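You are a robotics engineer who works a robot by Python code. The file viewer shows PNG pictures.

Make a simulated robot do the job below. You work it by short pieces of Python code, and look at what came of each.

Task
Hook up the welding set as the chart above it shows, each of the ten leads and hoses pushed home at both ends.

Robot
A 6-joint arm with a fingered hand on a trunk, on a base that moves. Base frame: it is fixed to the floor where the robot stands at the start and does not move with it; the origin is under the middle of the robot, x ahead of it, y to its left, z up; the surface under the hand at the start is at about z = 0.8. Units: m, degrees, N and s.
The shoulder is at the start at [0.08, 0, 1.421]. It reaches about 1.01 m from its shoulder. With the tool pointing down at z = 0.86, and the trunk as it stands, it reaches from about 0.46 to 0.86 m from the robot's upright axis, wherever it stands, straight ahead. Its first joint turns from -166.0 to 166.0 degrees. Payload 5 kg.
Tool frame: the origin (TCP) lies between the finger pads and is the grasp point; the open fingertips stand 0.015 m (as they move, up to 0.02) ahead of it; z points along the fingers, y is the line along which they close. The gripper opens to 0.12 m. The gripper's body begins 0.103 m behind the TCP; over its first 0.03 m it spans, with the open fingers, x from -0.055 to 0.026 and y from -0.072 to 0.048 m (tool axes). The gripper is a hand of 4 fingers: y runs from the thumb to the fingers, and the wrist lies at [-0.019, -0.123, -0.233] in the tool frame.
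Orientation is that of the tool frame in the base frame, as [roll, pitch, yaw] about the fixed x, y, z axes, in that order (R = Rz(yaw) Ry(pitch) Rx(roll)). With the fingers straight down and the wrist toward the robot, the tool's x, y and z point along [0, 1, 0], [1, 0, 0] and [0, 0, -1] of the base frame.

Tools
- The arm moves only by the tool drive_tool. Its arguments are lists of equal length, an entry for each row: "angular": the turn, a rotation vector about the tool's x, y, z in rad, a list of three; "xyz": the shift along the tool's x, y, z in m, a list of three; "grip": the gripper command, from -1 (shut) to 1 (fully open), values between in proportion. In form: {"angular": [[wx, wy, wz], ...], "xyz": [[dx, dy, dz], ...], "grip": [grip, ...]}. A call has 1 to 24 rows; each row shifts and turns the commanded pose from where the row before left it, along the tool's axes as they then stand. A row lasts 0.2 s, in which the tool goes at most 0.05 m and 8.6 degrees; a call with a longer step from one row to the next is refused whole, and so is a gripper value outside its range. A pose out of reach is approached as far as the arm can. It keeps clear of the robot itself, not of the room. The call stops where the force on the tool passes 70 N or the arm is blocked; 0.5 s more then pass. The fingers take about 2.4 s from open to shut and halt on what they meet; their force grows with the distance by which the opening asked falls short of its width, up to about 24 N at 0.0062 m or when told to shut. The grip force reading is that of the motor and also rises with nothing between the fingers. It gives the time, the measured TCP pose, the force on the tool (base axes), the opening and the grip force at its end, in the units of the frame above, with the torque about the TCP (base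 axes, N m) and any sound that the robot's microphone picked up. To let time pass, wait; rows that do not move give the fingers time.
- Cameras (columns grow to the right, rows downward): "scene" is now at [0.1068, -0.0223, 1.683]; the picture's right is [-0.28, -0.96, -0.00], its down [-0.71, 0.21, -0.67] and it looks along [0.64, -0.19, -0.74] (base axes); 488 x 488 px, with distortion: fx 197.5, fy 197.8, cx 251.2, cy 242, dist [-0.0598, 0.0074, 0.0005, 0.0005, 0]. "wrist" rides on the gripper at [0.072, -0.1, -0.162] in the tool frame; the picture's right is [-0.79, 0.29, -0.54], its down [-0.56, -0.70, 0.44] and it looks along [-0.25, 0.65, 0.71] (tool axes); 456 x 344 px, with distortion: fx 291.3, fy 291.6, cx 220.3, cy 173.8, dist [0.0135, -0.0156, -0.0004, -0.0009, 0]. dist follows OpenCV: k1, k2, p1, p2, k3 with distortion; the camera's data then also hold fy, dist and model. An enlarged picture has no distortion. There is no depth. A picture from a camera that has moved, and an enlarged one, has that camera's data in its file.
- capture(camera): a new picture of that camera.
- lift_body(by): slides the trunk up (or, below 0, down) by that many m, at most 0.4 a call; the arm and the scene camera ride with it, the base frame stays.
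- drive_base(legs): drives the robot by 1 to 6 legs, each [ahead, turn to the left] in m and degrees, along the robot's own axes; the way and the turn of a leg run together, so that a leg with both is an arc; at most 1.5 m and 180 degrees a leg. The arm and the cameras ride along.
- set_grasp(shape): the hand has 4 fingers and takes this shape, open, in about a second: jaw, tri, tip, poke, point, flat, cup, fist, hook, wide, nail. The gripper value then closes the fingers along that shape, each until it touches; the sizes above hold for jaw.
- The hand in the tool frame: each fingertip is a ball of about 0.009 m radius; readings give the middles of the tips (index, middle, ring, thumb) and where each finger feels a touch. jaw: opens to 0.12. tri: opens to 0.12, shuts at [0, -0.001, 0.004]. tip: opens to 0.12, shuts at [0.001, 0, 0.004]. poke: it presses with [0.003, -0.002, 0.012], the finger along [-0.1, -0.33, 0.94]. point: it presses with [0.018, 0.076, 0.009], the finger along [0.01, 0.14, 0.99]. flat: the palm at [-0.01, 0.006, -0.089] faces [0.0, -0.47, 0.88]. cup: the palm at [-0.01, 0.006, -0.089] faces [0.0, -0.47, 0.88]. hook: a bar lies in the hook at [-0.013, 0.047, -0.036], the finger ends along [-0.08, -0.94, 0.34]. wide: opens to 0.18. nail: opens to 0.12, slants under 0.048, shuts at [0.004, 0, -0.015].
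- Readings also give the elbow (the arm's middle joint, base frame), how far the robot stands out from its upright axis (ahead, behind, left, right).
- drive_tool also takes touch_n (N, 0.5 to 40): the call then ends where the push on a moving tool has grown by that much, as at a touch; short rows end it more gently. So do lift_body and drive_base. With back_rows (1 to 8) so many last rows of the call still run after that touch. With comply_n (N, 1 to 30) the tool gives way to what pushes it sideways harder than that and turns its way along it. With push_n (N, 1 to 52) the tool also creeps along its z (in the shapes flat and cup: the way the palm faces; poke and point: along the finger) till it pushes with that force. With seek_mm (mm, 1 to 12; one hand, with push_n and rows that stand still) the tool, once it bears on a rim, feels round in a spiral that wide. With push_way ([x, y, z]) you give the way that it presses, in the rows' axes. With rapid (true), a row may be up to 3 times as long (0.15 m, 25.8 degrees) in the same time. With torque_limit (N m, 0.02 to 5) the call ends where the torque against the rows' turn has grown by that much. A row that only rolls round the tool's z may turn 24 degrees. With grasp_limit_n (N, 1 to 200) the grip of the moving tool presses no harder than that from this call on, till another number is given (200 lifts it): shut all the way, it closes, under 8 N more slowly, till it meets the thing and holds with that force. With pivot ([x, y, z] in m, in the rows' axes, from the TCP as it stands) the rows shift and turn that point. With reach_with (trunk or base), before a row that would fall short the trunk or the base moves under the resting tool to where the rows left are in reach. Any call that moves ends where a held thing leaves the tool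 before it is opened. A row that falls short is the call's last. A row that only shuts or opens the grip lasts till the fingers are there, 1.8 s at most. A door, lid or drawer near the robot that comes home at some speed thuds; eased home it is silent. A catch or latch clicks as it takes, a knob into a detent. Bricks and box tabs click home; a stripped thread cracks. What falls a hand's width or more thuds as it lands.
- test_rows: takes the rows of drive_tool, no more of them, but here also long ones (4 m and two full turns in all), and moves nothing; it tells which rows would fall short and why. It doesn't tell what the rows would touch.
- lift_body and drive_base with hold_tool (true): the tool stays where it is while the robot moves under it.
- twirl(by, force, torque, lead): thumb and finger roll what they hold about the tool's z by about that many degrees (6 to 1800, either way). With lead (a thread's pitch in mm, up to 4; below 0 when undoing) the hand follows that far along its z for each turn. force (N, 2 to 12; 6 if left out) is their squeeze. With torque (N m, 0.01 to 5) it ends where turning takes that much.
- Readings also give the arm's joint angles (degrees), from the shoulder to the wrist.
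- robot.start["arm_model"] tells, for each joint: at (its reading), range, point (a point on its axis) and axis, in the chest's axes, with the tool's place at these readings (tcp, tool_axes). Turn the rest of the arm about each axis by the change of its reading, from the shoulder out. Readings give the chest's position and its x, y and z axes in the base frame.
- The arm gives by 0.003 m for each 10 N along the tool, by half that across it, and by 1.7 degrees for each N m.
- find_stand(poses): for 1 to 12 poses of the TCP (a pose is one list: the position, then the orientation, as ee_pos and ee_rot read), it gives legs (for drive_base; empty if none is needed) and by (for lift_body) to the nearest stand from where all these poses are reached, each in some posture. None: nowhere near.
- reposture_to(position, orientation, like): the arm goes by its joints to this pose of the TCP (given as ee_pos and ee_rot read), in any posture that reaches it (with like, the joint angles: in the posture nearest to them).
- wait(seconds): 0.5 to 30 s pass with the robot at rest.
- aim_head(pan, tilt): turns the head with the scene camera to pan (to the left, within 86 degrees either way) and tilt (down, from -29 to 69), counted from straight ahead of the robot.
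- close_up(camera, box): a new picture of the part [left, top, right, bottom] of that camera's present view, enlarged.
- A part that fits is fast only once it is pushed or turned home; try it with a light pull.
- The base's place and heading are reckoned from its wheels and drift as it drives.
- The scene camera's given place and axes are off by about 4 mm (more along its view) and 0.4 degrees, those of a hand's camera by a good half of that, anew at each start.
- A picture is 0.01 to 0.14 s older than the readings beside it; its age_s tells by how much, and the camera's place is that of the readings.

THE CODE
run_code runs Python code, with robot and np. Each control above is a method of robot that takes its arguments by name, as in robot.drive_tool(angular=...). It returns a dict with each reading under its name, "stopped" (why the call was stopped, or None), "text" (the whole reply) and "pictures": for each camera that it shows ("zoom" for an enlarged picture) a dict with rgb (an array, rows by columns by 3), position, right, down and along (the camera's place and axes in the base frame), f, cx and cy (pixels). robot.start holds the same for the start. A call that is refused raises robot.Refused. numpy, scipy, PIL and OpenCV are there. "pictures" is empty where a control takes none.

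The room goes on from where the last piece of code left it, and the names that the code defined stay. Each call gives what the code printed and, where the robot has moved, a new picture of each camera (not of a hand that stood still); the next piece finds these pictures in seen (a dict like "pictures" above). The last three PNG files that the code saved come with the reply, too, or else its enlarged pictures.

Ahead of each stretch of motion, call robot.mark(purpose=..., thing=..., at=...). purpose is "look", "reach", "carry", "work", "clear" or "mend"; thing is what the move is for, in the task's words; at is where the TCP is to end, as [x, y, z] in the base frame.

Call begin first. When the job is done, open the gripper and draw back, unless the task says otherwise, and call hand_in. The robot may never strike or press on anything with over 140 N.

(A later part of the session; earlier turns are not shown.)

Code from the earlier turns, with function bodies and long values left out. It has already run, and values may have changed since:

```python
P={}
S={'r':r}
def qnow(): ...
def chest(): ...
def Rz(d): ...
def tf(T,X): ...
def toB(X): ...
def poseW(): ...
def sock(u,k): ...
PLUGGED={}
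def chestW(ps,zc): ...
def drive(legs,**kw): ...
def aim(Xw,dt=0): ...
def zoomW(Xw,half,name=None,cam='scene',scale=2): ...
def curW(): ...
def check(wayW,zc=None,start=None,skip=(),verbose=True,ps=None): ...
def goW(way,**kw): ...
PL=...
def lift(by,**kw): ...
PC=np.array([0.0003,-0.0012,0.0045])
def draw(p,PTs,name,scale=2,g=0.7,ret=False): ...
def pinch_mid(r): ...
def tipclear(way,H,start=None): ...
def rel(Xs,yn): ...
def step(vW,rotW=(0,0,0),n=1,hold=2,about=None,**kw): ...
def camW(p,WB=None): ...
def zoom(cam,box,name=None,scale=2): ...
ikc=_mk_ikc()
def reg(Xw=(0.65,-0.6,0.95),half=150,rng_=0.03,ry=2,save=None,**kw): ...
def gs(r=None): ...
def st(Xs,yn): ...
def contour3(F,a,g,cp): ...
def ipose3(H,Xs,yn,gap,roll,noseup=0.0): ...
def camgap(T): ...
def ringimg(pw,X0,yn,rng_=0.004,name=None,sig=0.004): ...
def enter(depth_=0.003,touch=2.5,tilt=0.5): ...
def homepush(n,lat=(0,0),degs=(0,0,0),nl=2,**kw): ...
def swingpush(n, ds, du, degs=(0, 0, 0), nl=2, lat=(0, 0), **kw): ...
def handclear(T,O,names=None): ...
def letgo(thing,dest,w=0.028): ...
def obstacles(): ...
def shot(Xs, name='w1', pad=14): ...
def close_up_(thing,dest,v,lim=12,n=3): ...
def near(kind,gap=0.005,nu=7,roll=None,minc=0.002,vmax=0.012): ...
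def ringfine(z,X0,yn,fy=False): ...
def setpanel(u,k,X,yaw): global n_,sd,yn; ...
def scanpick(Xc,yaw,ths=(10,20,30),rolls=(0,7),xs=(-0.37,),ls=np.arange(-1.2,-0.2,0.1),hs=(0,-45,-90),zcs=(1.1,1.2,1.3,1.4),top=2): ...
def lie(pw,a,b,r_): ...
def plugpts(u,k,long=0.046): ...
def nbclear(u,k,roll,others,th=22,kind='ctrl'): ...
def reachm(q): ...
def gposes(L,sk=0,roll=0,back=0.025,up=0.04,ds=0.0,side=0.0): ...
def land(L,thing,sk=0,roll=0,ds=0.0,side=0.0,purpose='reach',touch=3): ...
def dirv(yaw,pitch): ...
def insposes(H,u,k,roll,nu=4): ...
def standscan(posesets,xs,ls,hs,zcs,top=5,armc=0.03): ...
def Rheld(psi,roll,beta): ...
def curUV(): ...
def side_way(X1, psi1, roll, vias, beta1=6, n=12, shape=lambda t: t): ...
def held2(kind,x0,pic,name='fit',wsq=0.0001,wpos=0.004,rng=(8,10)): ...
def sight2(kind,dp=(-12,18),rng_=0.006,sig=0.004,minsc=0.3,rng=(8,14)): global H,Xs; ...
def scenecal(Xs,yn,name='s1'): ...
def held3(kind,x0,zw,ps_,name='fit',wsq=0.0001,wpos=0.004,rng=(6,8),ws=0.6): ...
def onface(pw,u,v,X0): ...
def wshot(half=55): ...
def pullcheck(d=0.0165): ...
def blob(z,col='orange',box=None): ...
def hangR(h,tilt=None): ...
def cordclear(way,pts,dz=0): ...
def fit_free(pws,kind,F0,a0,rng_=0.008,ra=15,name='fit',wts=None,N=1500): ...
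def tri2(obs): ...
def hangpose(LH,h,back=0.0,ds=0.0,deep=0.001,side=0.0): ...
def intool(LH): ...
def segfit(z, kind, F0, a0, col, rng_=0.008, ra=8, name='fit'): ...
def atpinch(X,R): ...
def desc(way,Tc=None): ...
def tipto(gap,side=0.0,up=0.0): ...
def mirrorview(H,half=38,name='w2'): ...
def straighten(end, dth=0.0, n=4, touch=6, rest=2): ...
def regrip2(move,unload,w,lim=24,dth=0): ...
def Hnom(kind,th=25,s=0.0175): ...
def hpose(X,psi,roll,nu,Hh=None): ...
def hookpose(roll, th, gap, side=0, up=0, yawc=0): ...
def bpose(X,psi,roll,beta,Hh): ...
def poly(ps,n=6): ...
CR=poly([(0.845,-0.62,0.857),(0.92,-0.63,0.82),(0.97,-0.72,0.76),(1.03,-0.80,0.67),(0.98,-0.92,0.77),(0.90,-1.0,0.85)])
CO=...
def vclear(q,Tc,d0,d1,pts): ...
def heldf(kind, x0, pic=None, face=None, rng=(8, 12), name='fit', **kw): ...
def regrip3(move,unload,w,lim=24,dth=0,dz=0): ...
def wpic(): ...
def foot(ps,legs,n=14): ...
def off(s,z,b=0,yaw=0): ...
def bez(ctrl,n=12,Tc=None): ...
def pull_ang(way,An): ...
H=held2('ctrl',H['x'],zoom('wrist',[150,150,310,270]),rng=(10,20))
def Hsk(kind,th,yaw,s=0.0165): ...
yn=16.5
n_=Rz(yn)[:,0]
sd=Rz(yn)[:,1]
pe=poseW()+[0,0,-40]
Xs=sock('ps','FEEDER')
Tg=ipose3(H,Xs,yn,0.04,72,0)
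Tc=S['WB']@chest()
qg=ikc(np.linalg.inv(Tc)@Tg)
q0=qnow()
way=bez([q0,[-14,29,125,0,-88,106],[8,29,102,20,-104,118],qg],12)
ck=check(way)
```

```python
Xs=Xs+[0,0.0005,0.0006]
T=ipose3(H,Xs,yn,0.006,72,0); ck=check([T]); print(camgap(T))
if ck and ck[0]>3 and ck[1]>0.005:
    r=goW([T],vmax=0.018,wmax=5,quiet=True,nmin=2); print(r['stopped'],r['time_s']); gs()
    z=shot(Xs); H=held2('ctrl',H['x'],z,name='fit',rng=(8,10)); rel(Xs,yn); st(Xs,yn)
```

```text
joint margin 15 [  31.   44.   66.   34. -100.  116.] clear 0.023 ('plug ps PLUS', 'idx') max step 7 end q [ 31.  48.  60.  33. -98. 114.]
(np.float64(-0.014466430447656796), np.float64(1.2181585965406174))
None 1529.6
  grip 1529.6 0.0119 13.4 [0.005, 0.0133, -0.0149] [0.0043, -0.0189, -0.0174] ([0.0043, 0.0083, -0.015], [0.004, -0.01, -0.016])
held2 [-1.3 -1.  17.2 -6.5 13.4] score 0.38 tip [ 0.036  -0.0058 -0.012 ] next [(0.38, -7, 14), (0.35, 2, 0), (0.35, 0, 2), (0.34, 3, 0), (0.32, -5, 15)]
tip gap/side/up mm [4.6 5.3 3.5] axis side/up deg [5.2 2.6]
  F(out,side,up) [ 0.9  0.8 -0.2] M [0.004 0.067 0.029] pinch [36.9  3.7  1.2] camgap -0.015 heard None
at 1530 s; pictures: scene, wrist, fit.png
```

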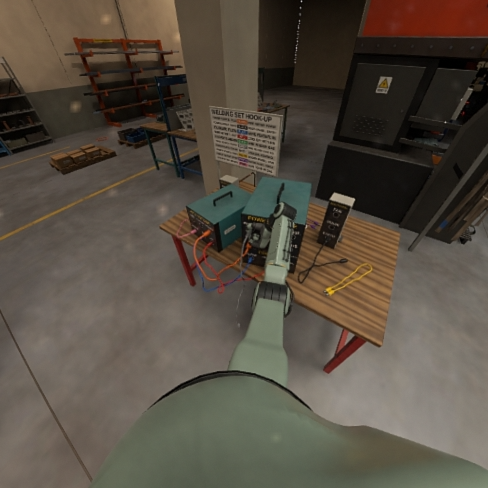

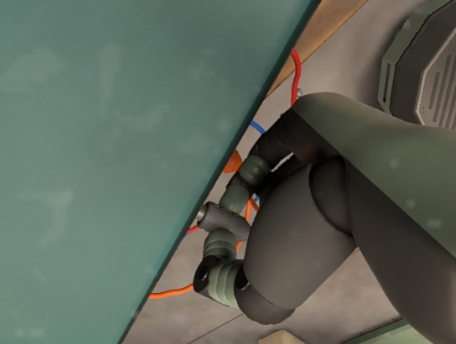

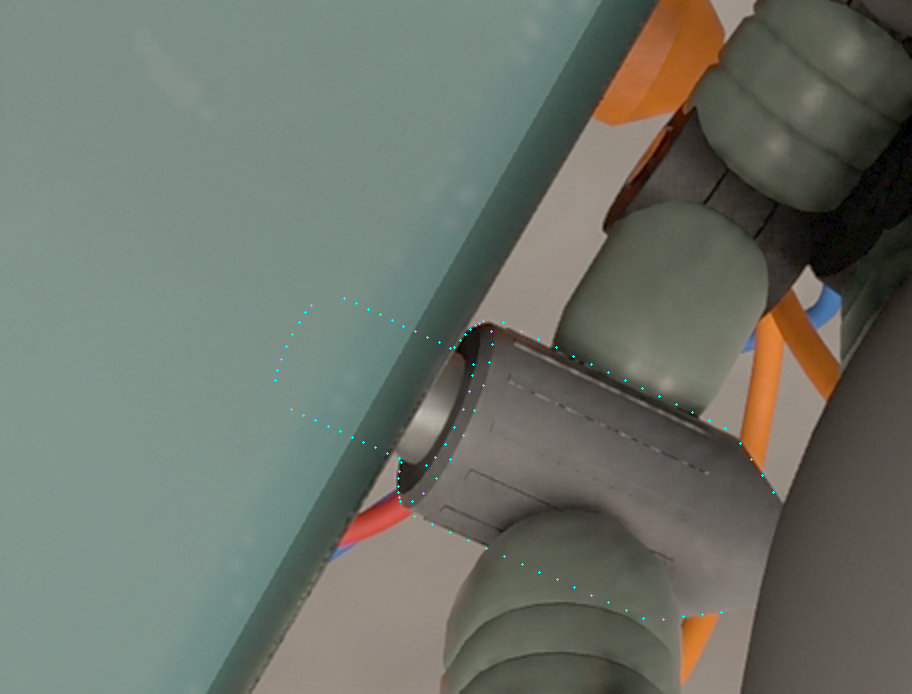

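```python
robot.mark(purpose='work',thing='grey plug into power source FEEDER',at=toB(curW()[:3,3]-n_*0.02).tolist())
r=enter(0.004,touch=2.5); gs()
z=shot(Xs); H2=held2('ctrl',H['x'],z,name='fit',rng=(8,10))
Hs=H; H=H2; rel(Xs,yn); print(handclear(curW(),obstacles()))
```

```text
enter: stopped in row 5: the force on the tool changed by as much a 1531.4
  F(out,side,up) [ 1.4 -0.2 -1.1] M [0.077 0.069 0.048] pinch [31.6 -3.8 -1.3] camgap -0.020 heard None
  grip 1531.4 0.0119 13.0 [0.005, 0.0133, -0.0149] [0.0043, -0.0189, -0.0174] ([0.0042, 0.0081, -0.0147], [0.004, -0.011, -0.0164])
held2 [-0.4 -1.  12.3  8.1  4.3] score 0.34 tip [ 0.0301  0.002  -0.0082] next [(0.23, -9, 22), (0.23, -9, 22), (0.23, -9, 22), (0.23, -9, 22), (0.21, -3, 23)]
tip gap/side/up mm [ 6.1 -3.9 -7.6] axis side/up deg [  1.2 -14.2]
{'ps': 0.019, 'plug ps PLUS': 0.021}
at 1532 s; pictures: scene, wrist, fit.png
```

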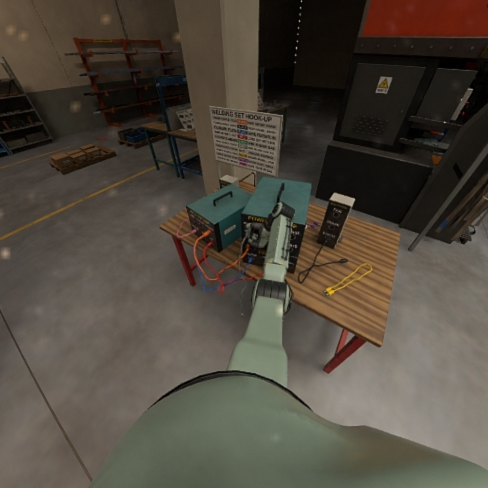

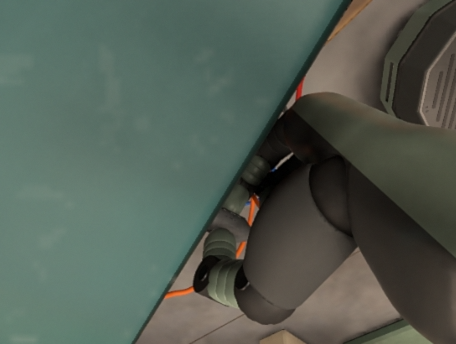

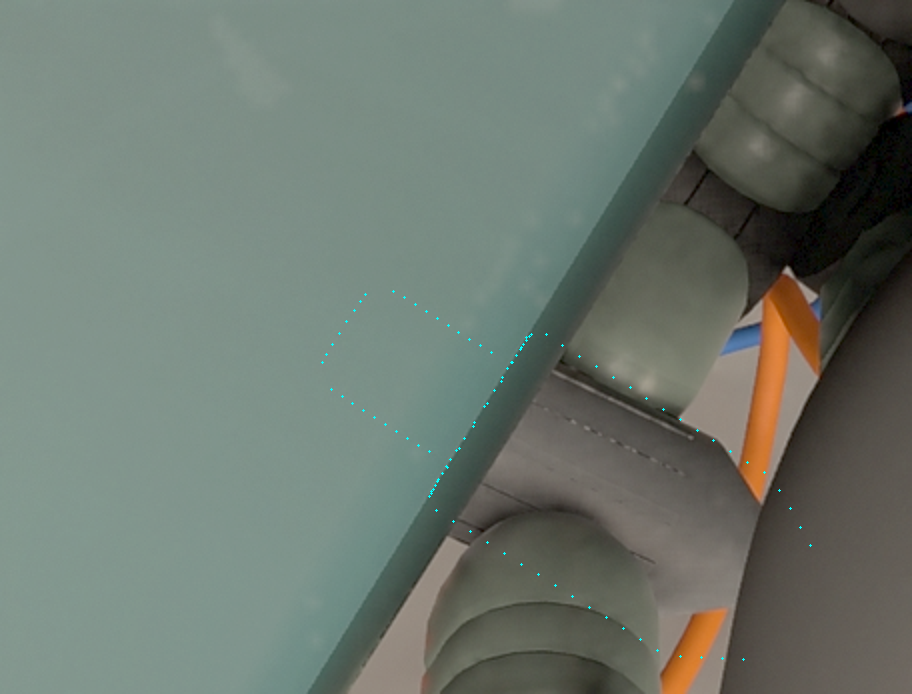

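```python
H=Hs; rel(Xs,yn)
z=zoomW(Xs,20,'a1',scale=2); print(z['position'])
```

```text
tip gap/side/up mm [ 0.2 -1.7  0.8] axis side/up deg [5.2 2.6]
[ 1.7801 -0.2446  1.7071]
at 1534 s; pictures: a1.png
```

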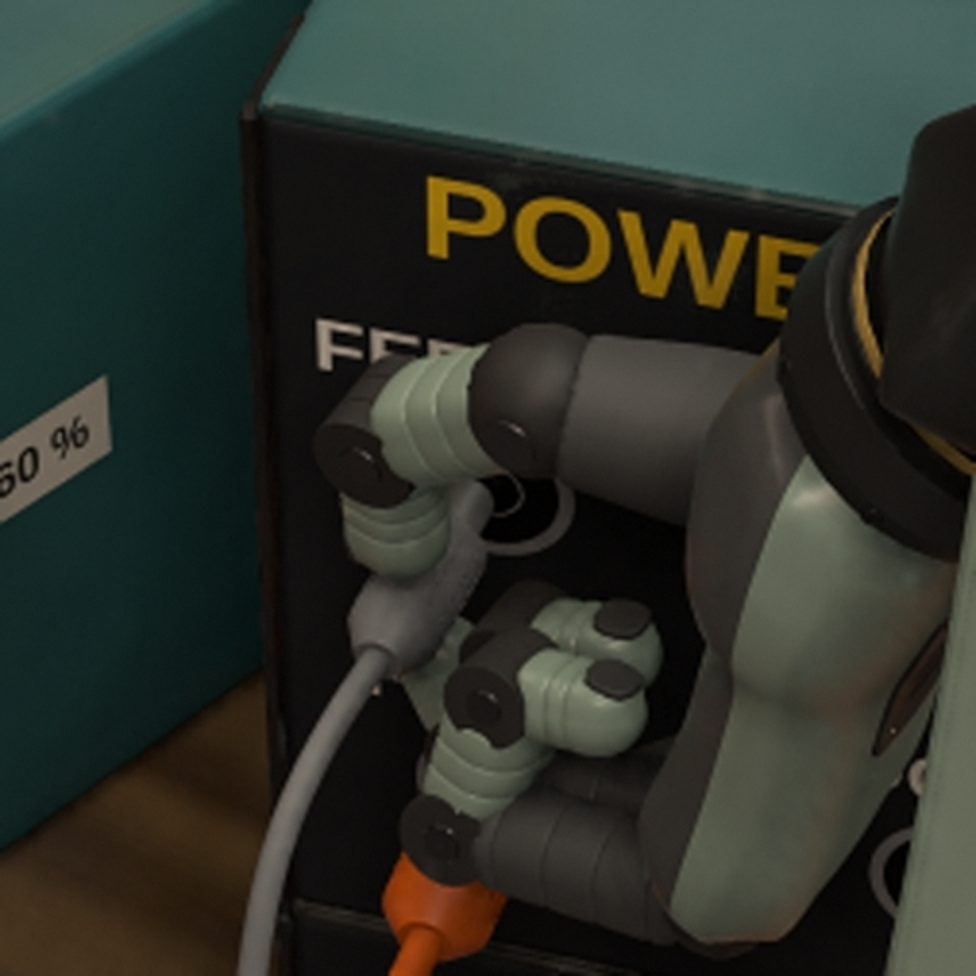

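```python
r=step(n_*0.002,n=1,hold=0); r=step(sd*0.006+np.array([0,0,0.0015]),n=1,hold=1); st(Xs,yn); gs()
z=zoomW(Xs,20,'a1',scale=2)
```

```text
None 1537.3 TCP W [ 0.8734 -0.7342  1.0663] {}
  F W [-0.2 -0.5 -0.3] T W [0.01 0.07 0.  ] tips [0.0061, 0.0122, -0.0137] [0.0043, -0.0189, -0.0174]
   None 1538.2 TCP W [ 0.8718 -0.7283  1.0675] {}
  F W [ 0.4  0.7 -0.2] T W [-0.032  0.026  0.02 ] tips [0.0061, 0.0122, -0.0137] [0.0043, -0.0189, -0.0174]
  F(out,side,up) [ 0.6  0.5 -0.2] M [-0.018  0.038  0.046] pinch [32.8  2.2  1.1] camgap -0.018 heard None
  grip 1538.2 0.0111 13.3 [0.0061, 0.0122, -0.0137] [0.0043, -0.0189, -0.0174] ([0.0054, 0.0081, -0.0154], [0.0046, -0.011, -0.0164])
at 1538 s; pictures: scene, wrist, a1.png
```

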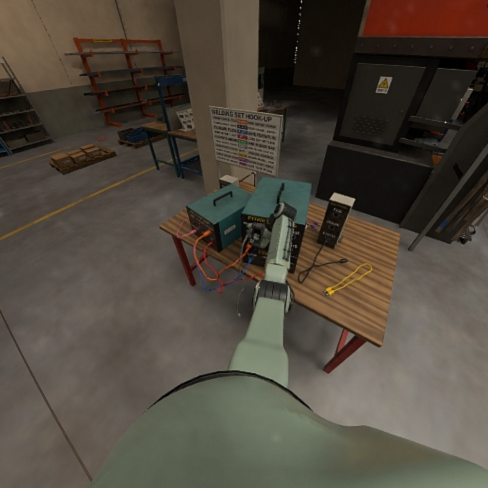

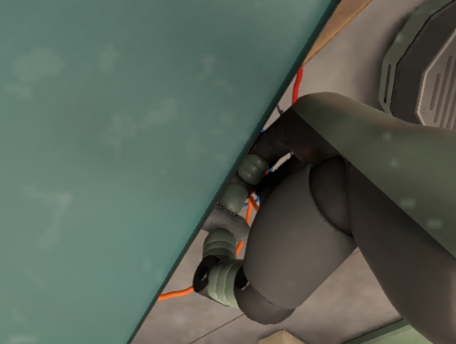

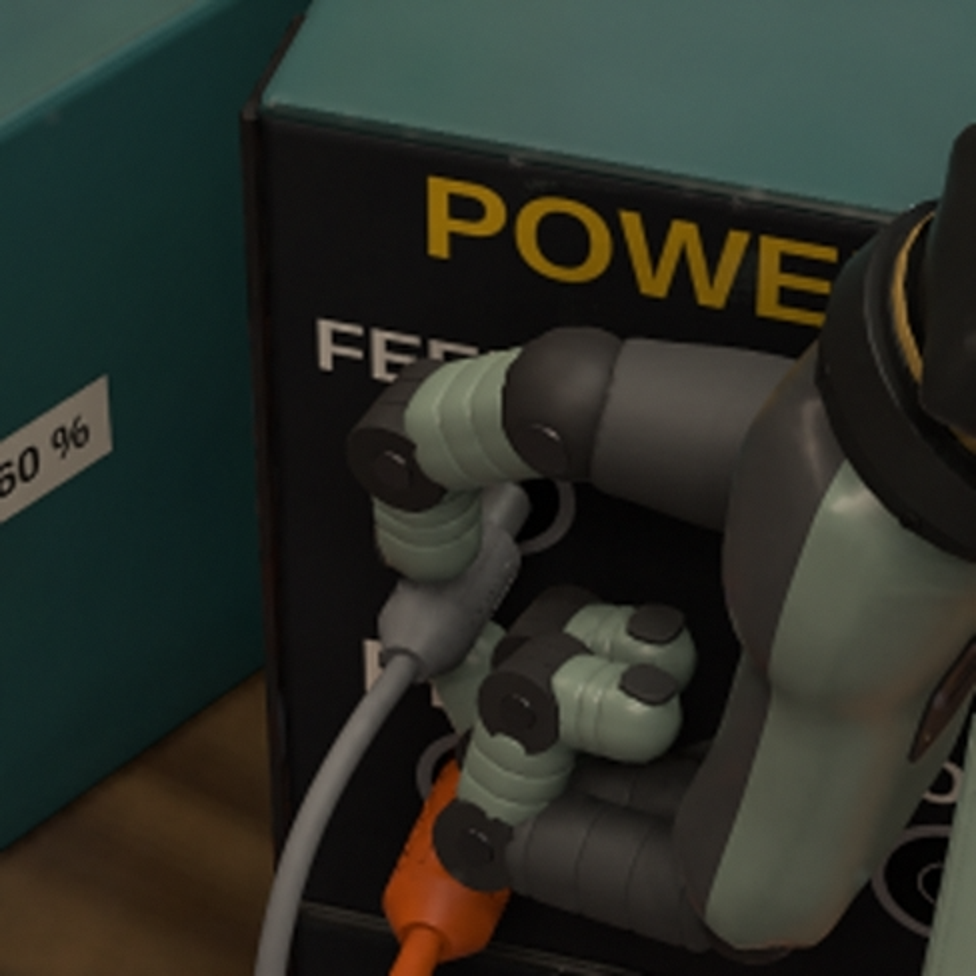

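```python
r=homepush(4,lat=(-1.8,0),degs=(0,0,0,0,0),nl=1); gs()
z=zoomW(Xs,20,'a1',scale=2)
```

```text
None 1542.2
  F(out,side,up) [ 0.5 -0.4 -0.9] M [ 0.004  0.076 -0.015] pinch [27.7 -0.   0.7] camgap -0.023 heard None
  grip 1542.2 0.0112 13.2 [0.0053, 0.014, -0.014] [0.0043, -0.0189, -0.0174] ([0.0053, 0.0085, -0.0141], [0.0054, -0.0108, -0.0166])
at 1542 s; pictures: scene, wrist, a1.png
```

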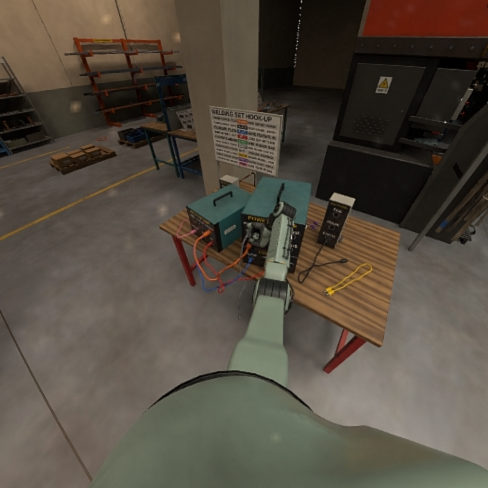

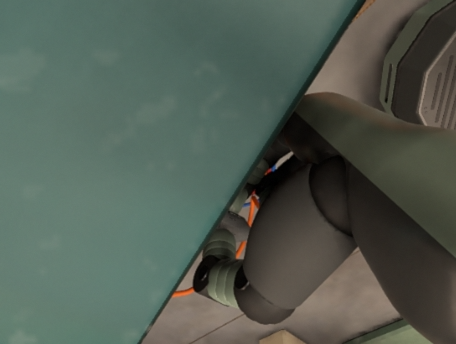

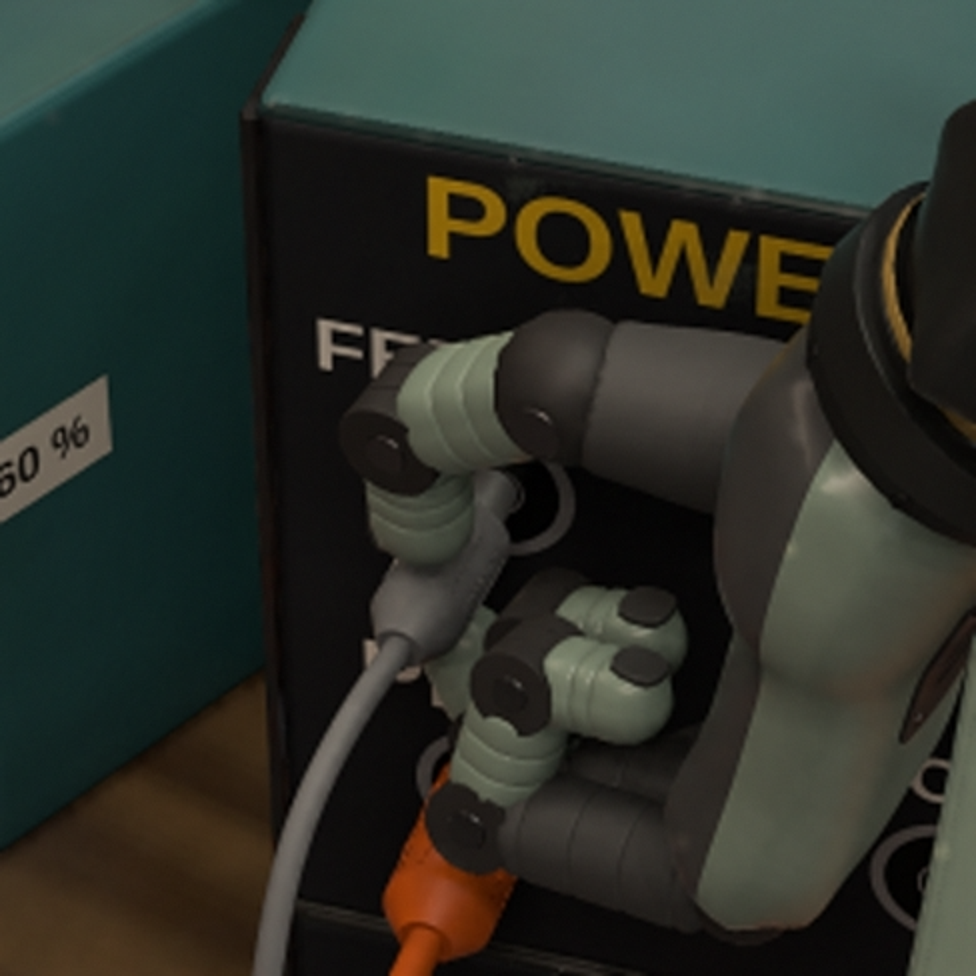

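```python
pw=camW(P['a1'])
Xr,sc=ringimg(pw,Xs,yn,0.008); 
LH=fit_free([pw],'ctrl',Xr+n_*0.011,-n_+sd*0.15,rng_=0.004,ra=14,name=None); print(Rz(-yn)@(LH['F']-Xr)*1000,np.degrees(np.arcsin((Rz(-yn)@LH['a'])[1:])))
draw(pw,[contour3(LH['F'],LH['a'],PL['ctrl'],pw['position'])[0],Xr+np.linspace(0,0.07,15)[:,None]*n_],'fit',g=0.6)
```

```text
ring [ 0.8325 -0.7257  1.0744] shift (out,side,up) mm [-2.   0.6  1.5] score 0.37
free F [ 0.8562 -0.7161  1.085 ] a [-0.986 -0.142  0.091] score 0.53 others [(0.53, [-17.0, -5.0, -3.0]), (0.51, [-9.0, -2.0, 0.0]), (0.5, [7.0, -2.0, 1.0]), (0.5, [10.0, -2.0, 0.0])]
[25.4587  2.5163 10.6148] [8.2513 5.2064]
at 1542 s; pictures: fit.png
```

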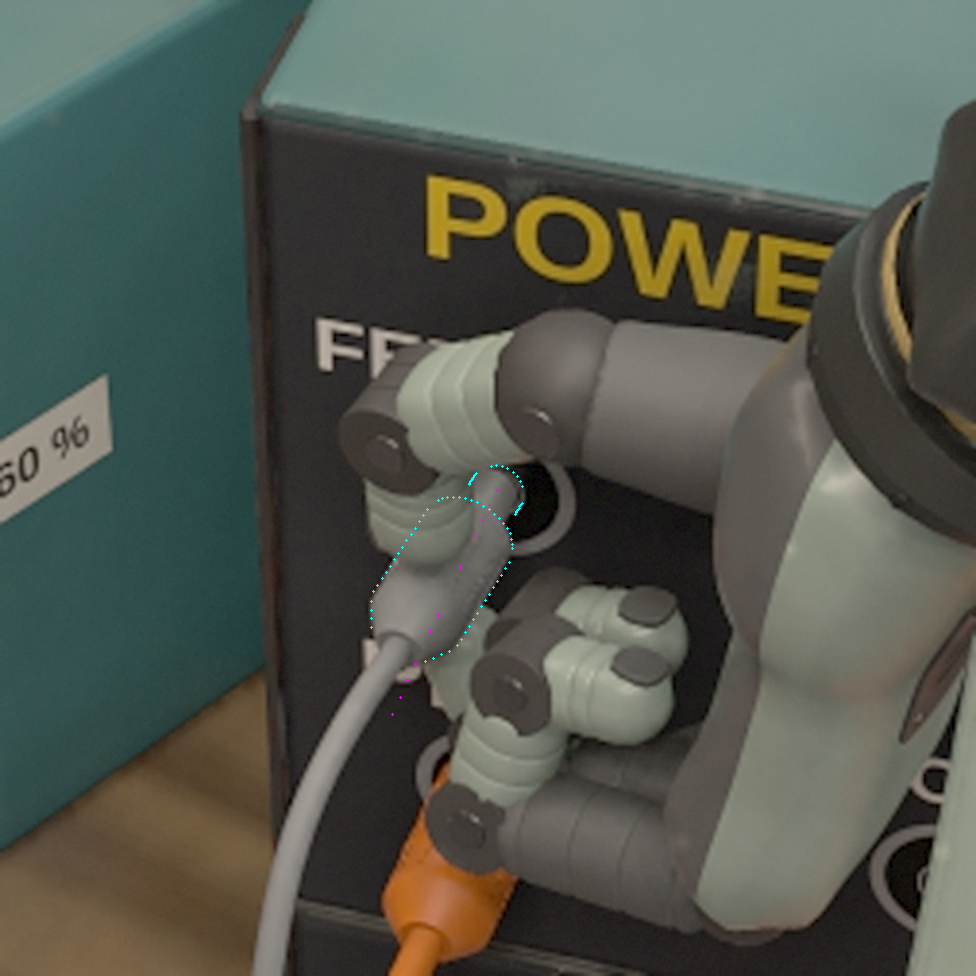

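```python
Xs=Xs+sd*0.003
r=homepush(8,lat=(3,0),degs=(0,0,0,0,0),nl=2); gs(); print(handclear(curW(),obstacles()))
z=zoomW(Xs,20,'a1',scale=2)
```

```text
None 1544.9
  F(out,side,up) [ 4.1 -1.6 -1.8] M [-0.009  0.079  0.005] pinch [25.1 -2.3  1.1] camgap -0.026 heard None
  grip 1544.9 0.0107 12.6 [0.0053, 0.014, -0.014] [0.0033, -0.0193, -0.017] ([0.006, 0.0077, -0.0144], [0.0039, -0.0114, -0.0159])
{'ps': 0.013, 'plug ps PLUS': 0.023}
at 1545 s; pictures: scene, wrist, a1.png
```

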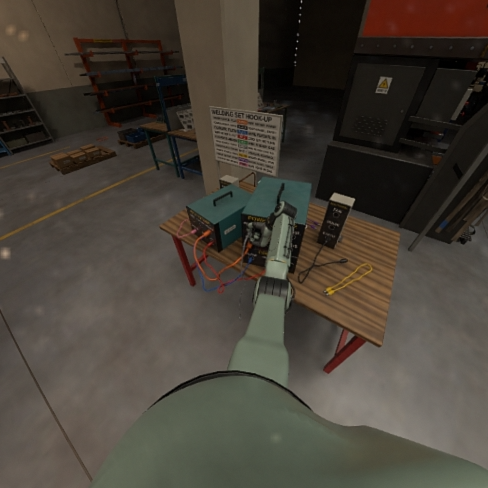

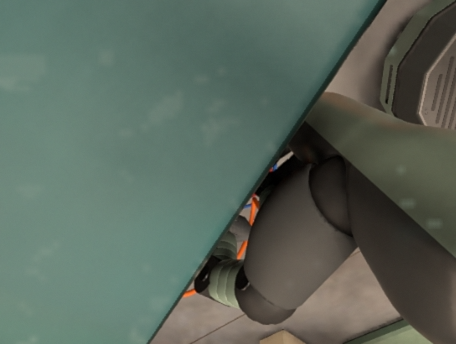

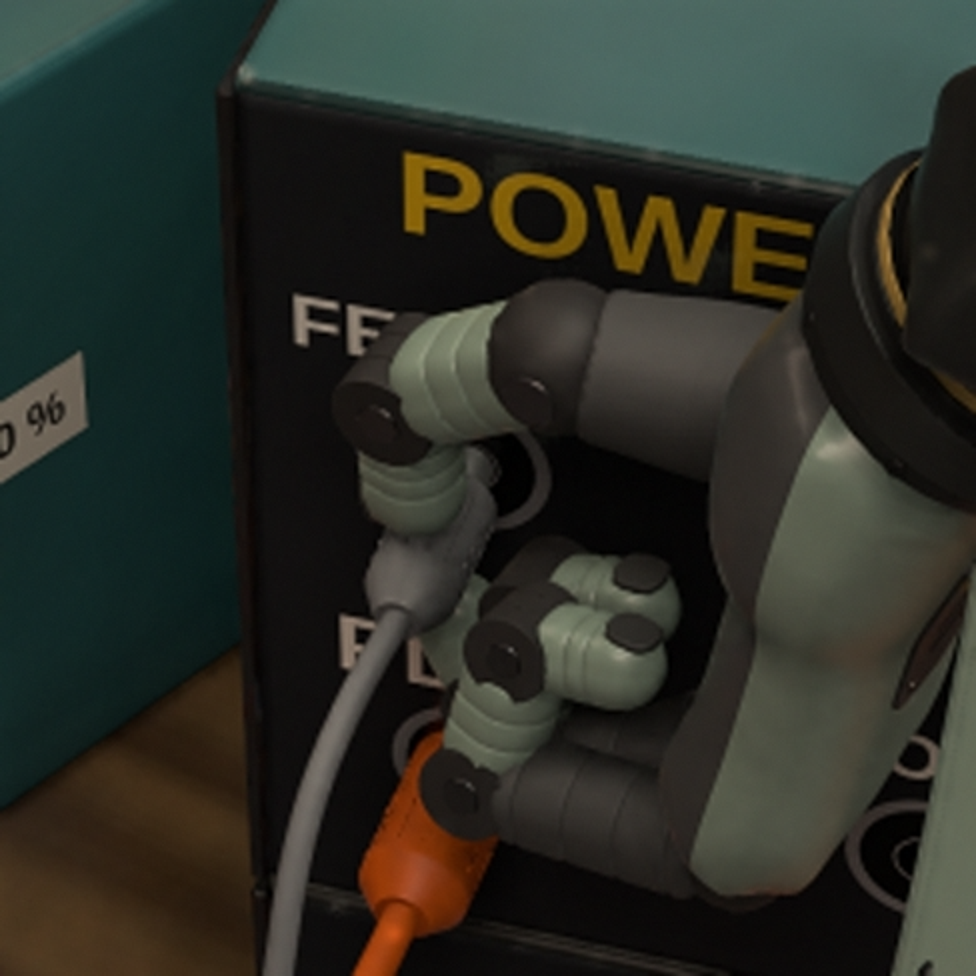

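```python
def leanpush(n,dth,rows=5,nl=3,lat=(0,0),**kw):
    Tw=curW(); R=Tw[:3,:3]; ax=R.T@(-Rz(yn)[:,0]); mid=pinch_mid(S['r']); v=R.T@Rz(yn)@np.r_[0,lat]/1000
    r=robot.drive_tool(angular=[[0,np.radians(dth)/nl if i<nl else 0,0] for i in range(rows)],xyz=[(v/nl).tolist() if i<nl else [0,0,0] for i in range(rows)],grip=[S['grip']]*rows,push_n=n,push_way=ax.tolist(),pivot=mid.tolist(),**kw); S['r']=r
    print('  ',r['stopped'],r['time_s']); st(Xs,yn); return r
r=leanpush(9,7,rows=6); gs(); print(handclear(curW(),obstacles()),qnow().round(0))
z=zoomW(Xs,20,'a1',scale=2)
```

```text
None 1546.8
  F(out,side,up) [ 6.3 -1.6 -1.3] M [0.025 0.042 0.02 ] pinch [22.3 -1.1  0.5] camgap -0.009 heard None
  grip 1546.8 0.0108 12.7 [0.0053, 0.014, -0.014] [0.0041, -0.0173, -0.0171] ([0.0051, 0.008, -0.0142], [0.005, -0.0109, -0.0153])
{'ps': 0.014, 'plug ps PLUS': 0.024} [ 30.  47.  62.  31. -93. 119.]
at 1547 s; pictures: scene, wrist, a1.png
```

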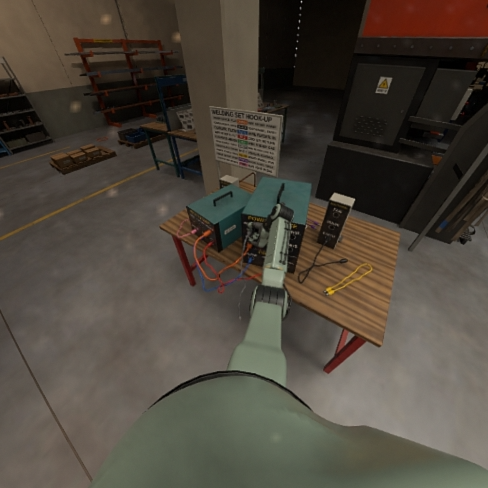

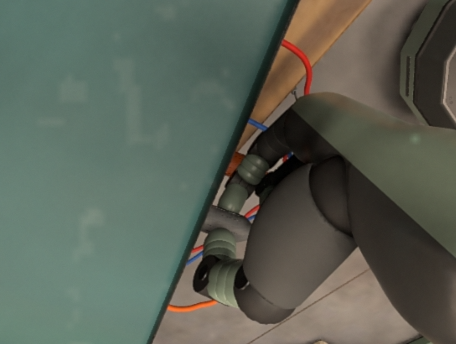

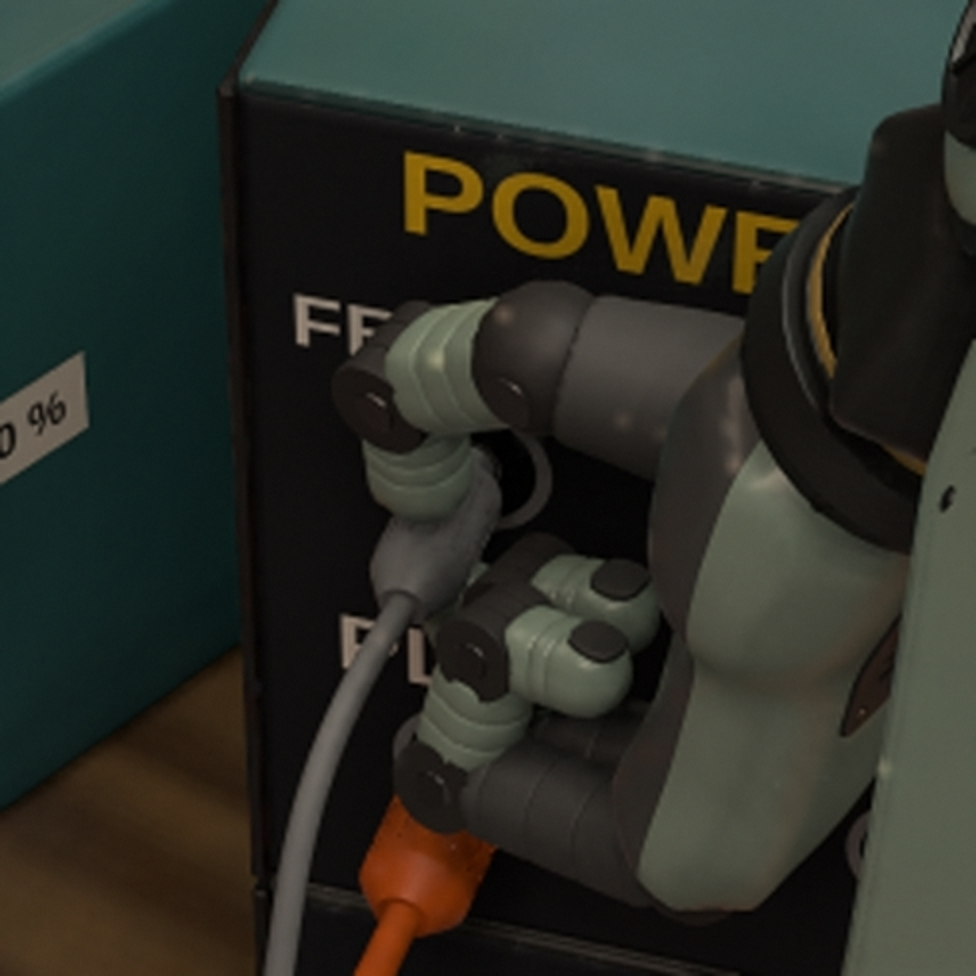

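```python
r=robot.drive_tool(angular=[[0,0,0]]*2,xyz=[[0,0,0]]*2,grip=[-1]*2,grasp_limit_n=24); S['r']=r; gs(); st(Xs,yn)
if r['gripper_force']>18:
    r=swingpush(21,0,0,(0,0,0,3,-3,-3,3,0)); gs()
z=zoomW(Xs,20,'a1',scale=2)
```

```text
grip 1548.1 0.0108 24.2 [0.0055, 0.0125, -0.0143] [0.0023, -0.0179, -0.0172] ([0.0036, 0.0082, -0.0152], [0.0057, -0.0107, -0.0149])
  F(out,side,up) [ 6.8 -1.5 -1.6] M [0.037 0.064 0.051] pinch [22.1 -1.1  1.5] camgap -0.009 heard None
   None 1550.1
  F(out,side,up) [15.  -1.5  0.6] M [ 0.015 -0.081 -0.024] pinch [18.2 -1.   0.1] camgap -0.015 heard None
  grip 1550.1 0.0107 23.9 [0.0047, 0.0139, -0.0137] [0.0001, -0.0169, -0.0177] ([0.0038, 0.0087, -0.0149], [0.002, -0.0114, -0.0161])
at 1550 s; pictures: scene, wrist, a1.png
```

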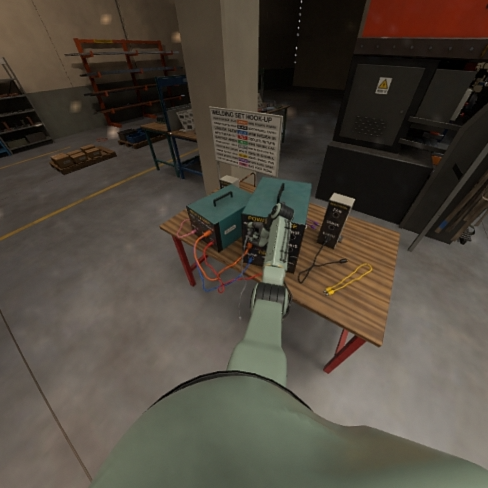

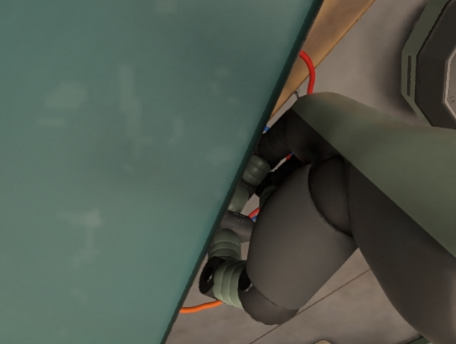

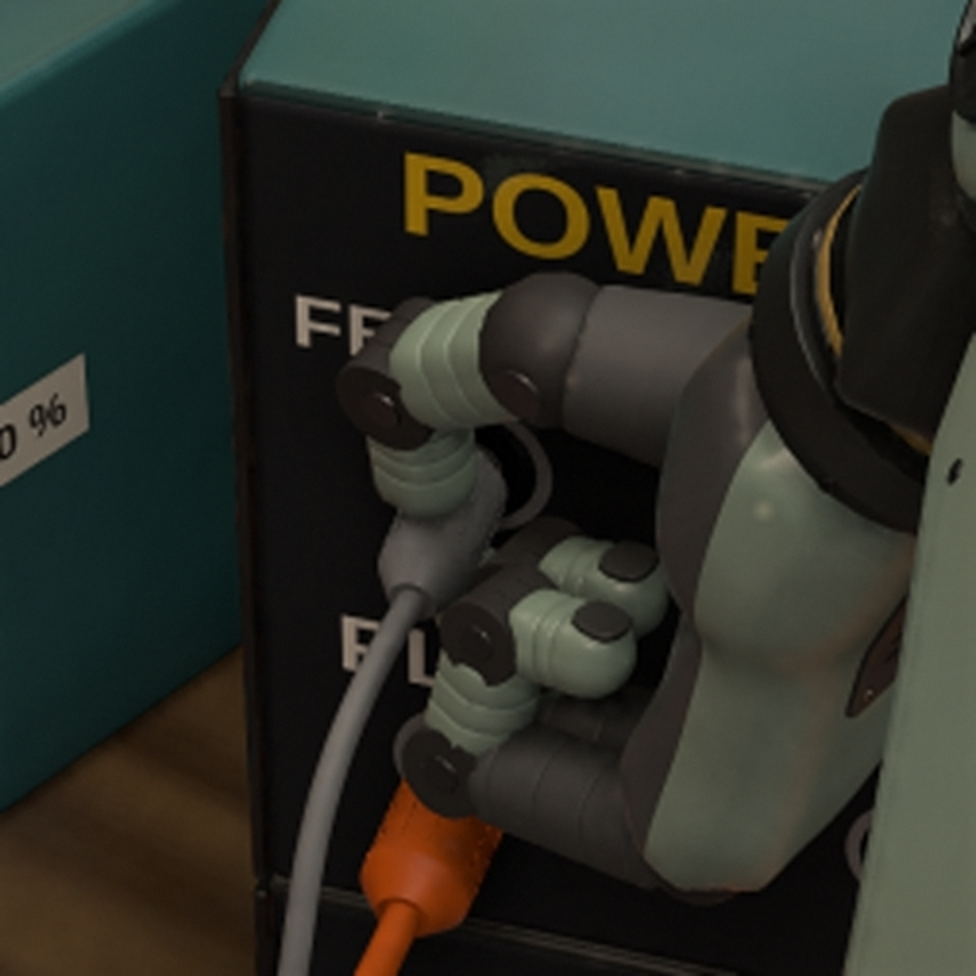

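```python
print(handclear(curW(),obstacles()))
r=swingpush(24,-0.5,3,(0,0,0,3,-3,0),nl=3); gs(); print(handclear(curW(),obstacles()))
z=zoomW(Xs,20,'a1',scale=2)
```

```text
{'ps': 0.008, 'plug ps PLUS': 0.023}
   None 1551.7
  F(out,side,up) [18.1 -0.8 -0.3] M [-0.052 -0.019  0.021] pinch [14.4 -0.7  1.9] camgap -0.026 heard snap
  grip 1551.7 0.0108 24.2 [0.0047, 0.0139, -0.0137] [-0.0017, -0.0164, -0.0181] ([0.0045, 0.0085, -0.0149], [0.0007, -0.0107, -0.0159])
{'ps': 0.002, 'plug ps PLUS': 0.025}
at 1552 s; pictures: scene, wrist, a1.png
```

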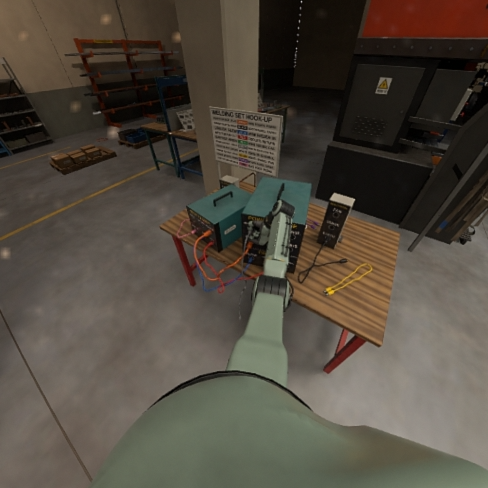

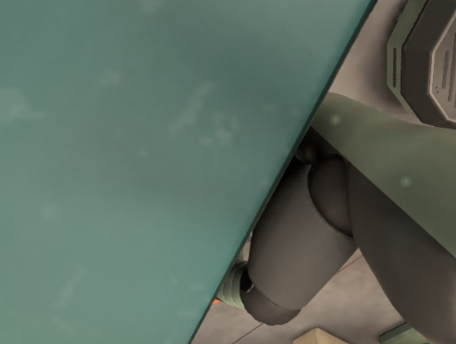

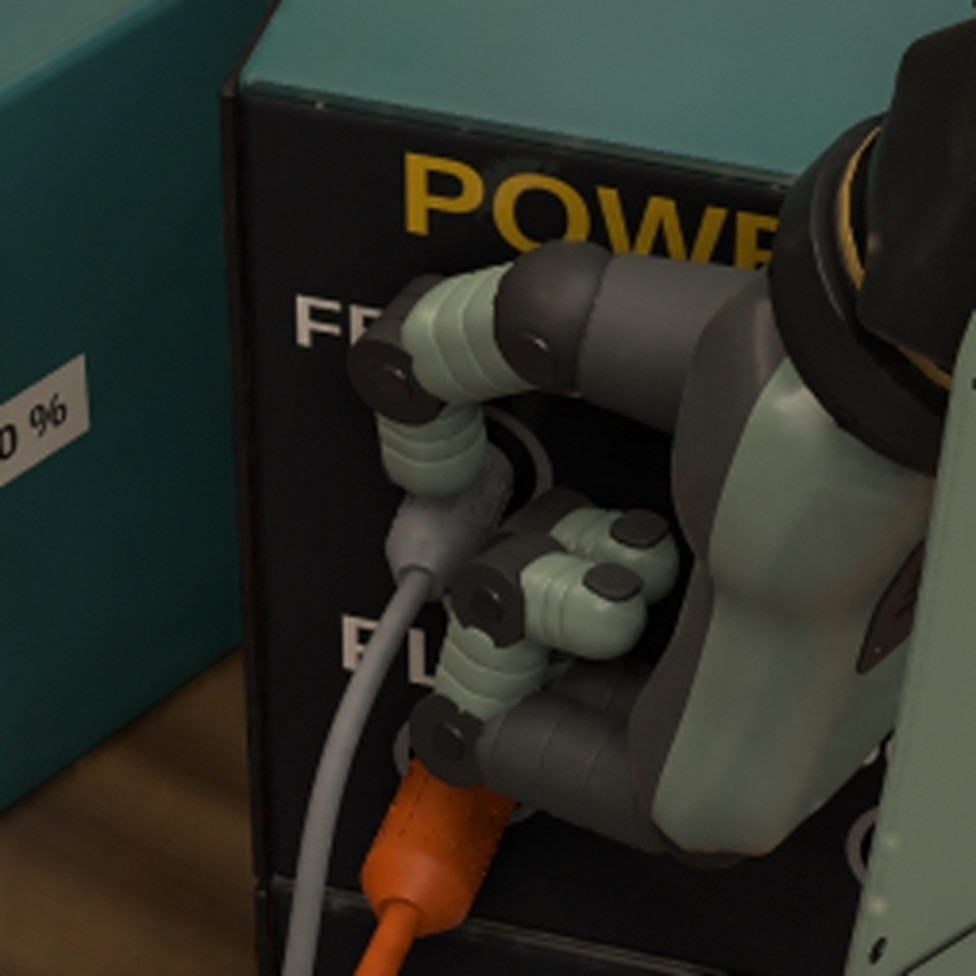

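```python
pullcheck(0.0145); st(Xs,yn); gs()
z=zoomW(Xs,20,'a1',scale=2)
```

```text
None 1552.7 TCP W [ 0.851  -0.7327  1.0687] {}
  F W [-7.  -4.7 -0.6] T W [0.   0.   0.18] tips [0.0045, 0.0122, -0.0139] [0.0013, -0.0179, -0.0172]
pull 8.1 N, pinch moved -0.1 mm None
  F(out,side,up) [-8.1 -2.5 -0.6] M [-0.002  0.042  0.029] pinch [14.4  0.1  1.8] camgap -0.024 heard None
  grip 1552.7 0.0097 24.1 [0.0045, 0.0122, -0.0139] [0.0013, -0.0179, -0.0172] ([0.0042, 0.0089, -0.0147], [0.0034, -0.0109, -0.0156])
at 1553 s; pictures: scene, wrist, a1.png
```

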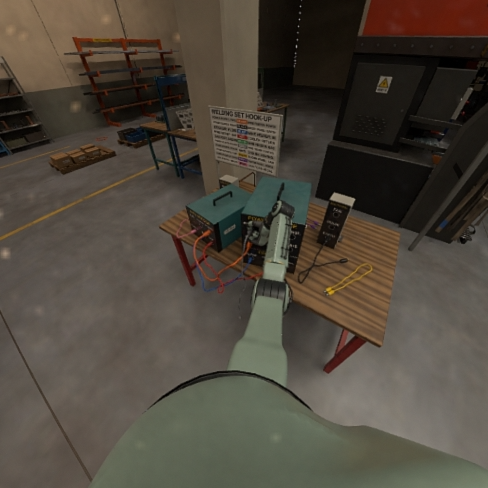

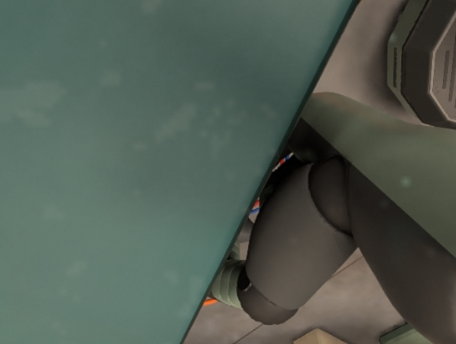

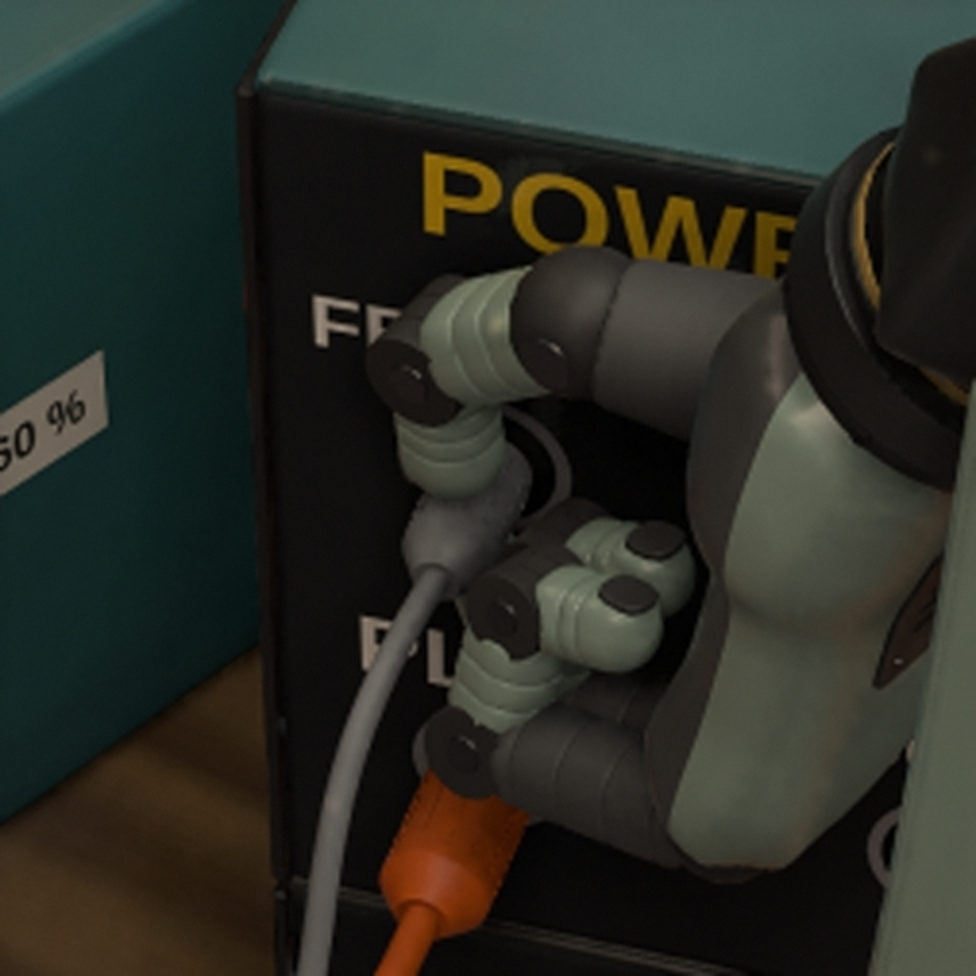

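```python
PLUGGED['ps FEEDER']=(Xs.copy(),yn)
step(-n_*0.004,n=1,hold=0)
T_=curW(); T1=T_.copy(); T1[:3,3]+=-T_[:3,2]*0.03+n_*0.006; T2=T_.copy(); T2[:3,3]+=-T_[:3,2]*0.075+n_*0.03; T3=T_.copy(); T3[:3,3]+=sd*0.17+n_*0.12+[0,0,0.0]
print(check([T1,T2,T3],skip=('plug ps FEEDER',)))
letgo('grey plug at power source FEEDER',T3[:3,3],w=0.031); gs()
r=goW([T1,T2,T3],vmax=0.04,quiet=True); print(r['stopped'],qnow().round(0))
z=zoomW((0.98,-0.7,0.7),60,'a1',scale=2)
```

```text
None 1553.1 TCP W [ 0.8508 -0.7329  1.0687] {}
  F W [-2.8 -2.2 -2. ] T W [-0.03  0.04  0.1 ] tips [0.0045, 0.0122, -0.0139] [0.0013, -0.0179, -0.0172]
joint margin 0 [  47.   33.   89.   37. -115.  116.] clear 0.007 ('ps', 'thIP') max step 5 end q [  47.   33.   89.   37. -115.  116.]
(np.float64(0.1581734305352427), np.float64(0.007056163513680224), np.float64(4.673815509460439))
  grip 1554.8 0.0336 0.0 [0.0033, 0.0258, -0.0156] [0.0032, -0.0259, -0.0171] None
None [  46.   33.   89.   37. -114.  115.]
at 1557 s; pictures: scene, wrist, a1.png
```

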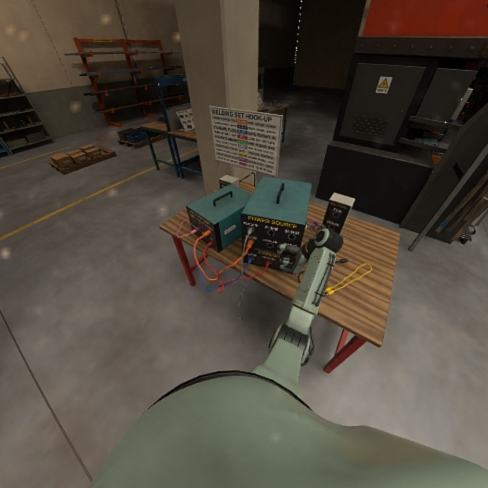

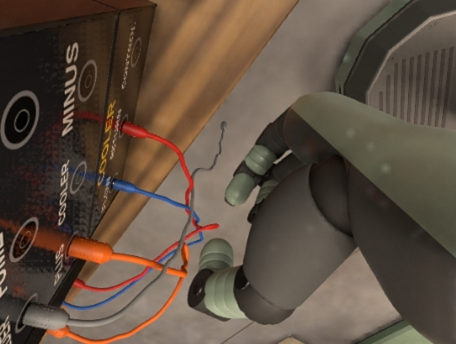

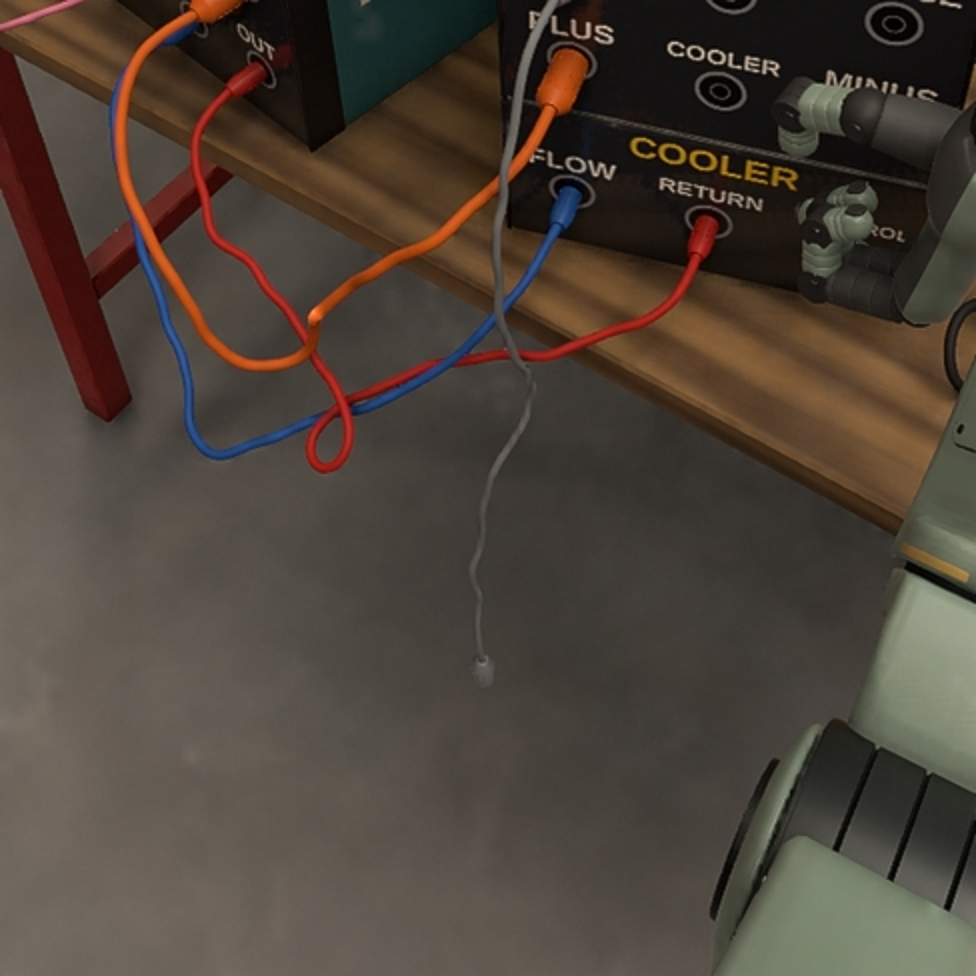

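```python
pa=camW(P['a1']); zw=zoom('wrist',[183,100,263,160],'w1',scale=2); pb=camW(zw)
zs=zoomW(np.array([1.0,-0.66,0.36]),40,'a2',scale=2)
p0=camW(robot.capture(camera='wrist')['pictures']['wrist'])
Xh=tri2([(pa,(483/2,672/2)),(p0,(223,125))]); print(Xh)
```

```text
[ 1.0057 -0.7029  0.4245]
at 1557 s; pictures: w1.png, a2.png
```

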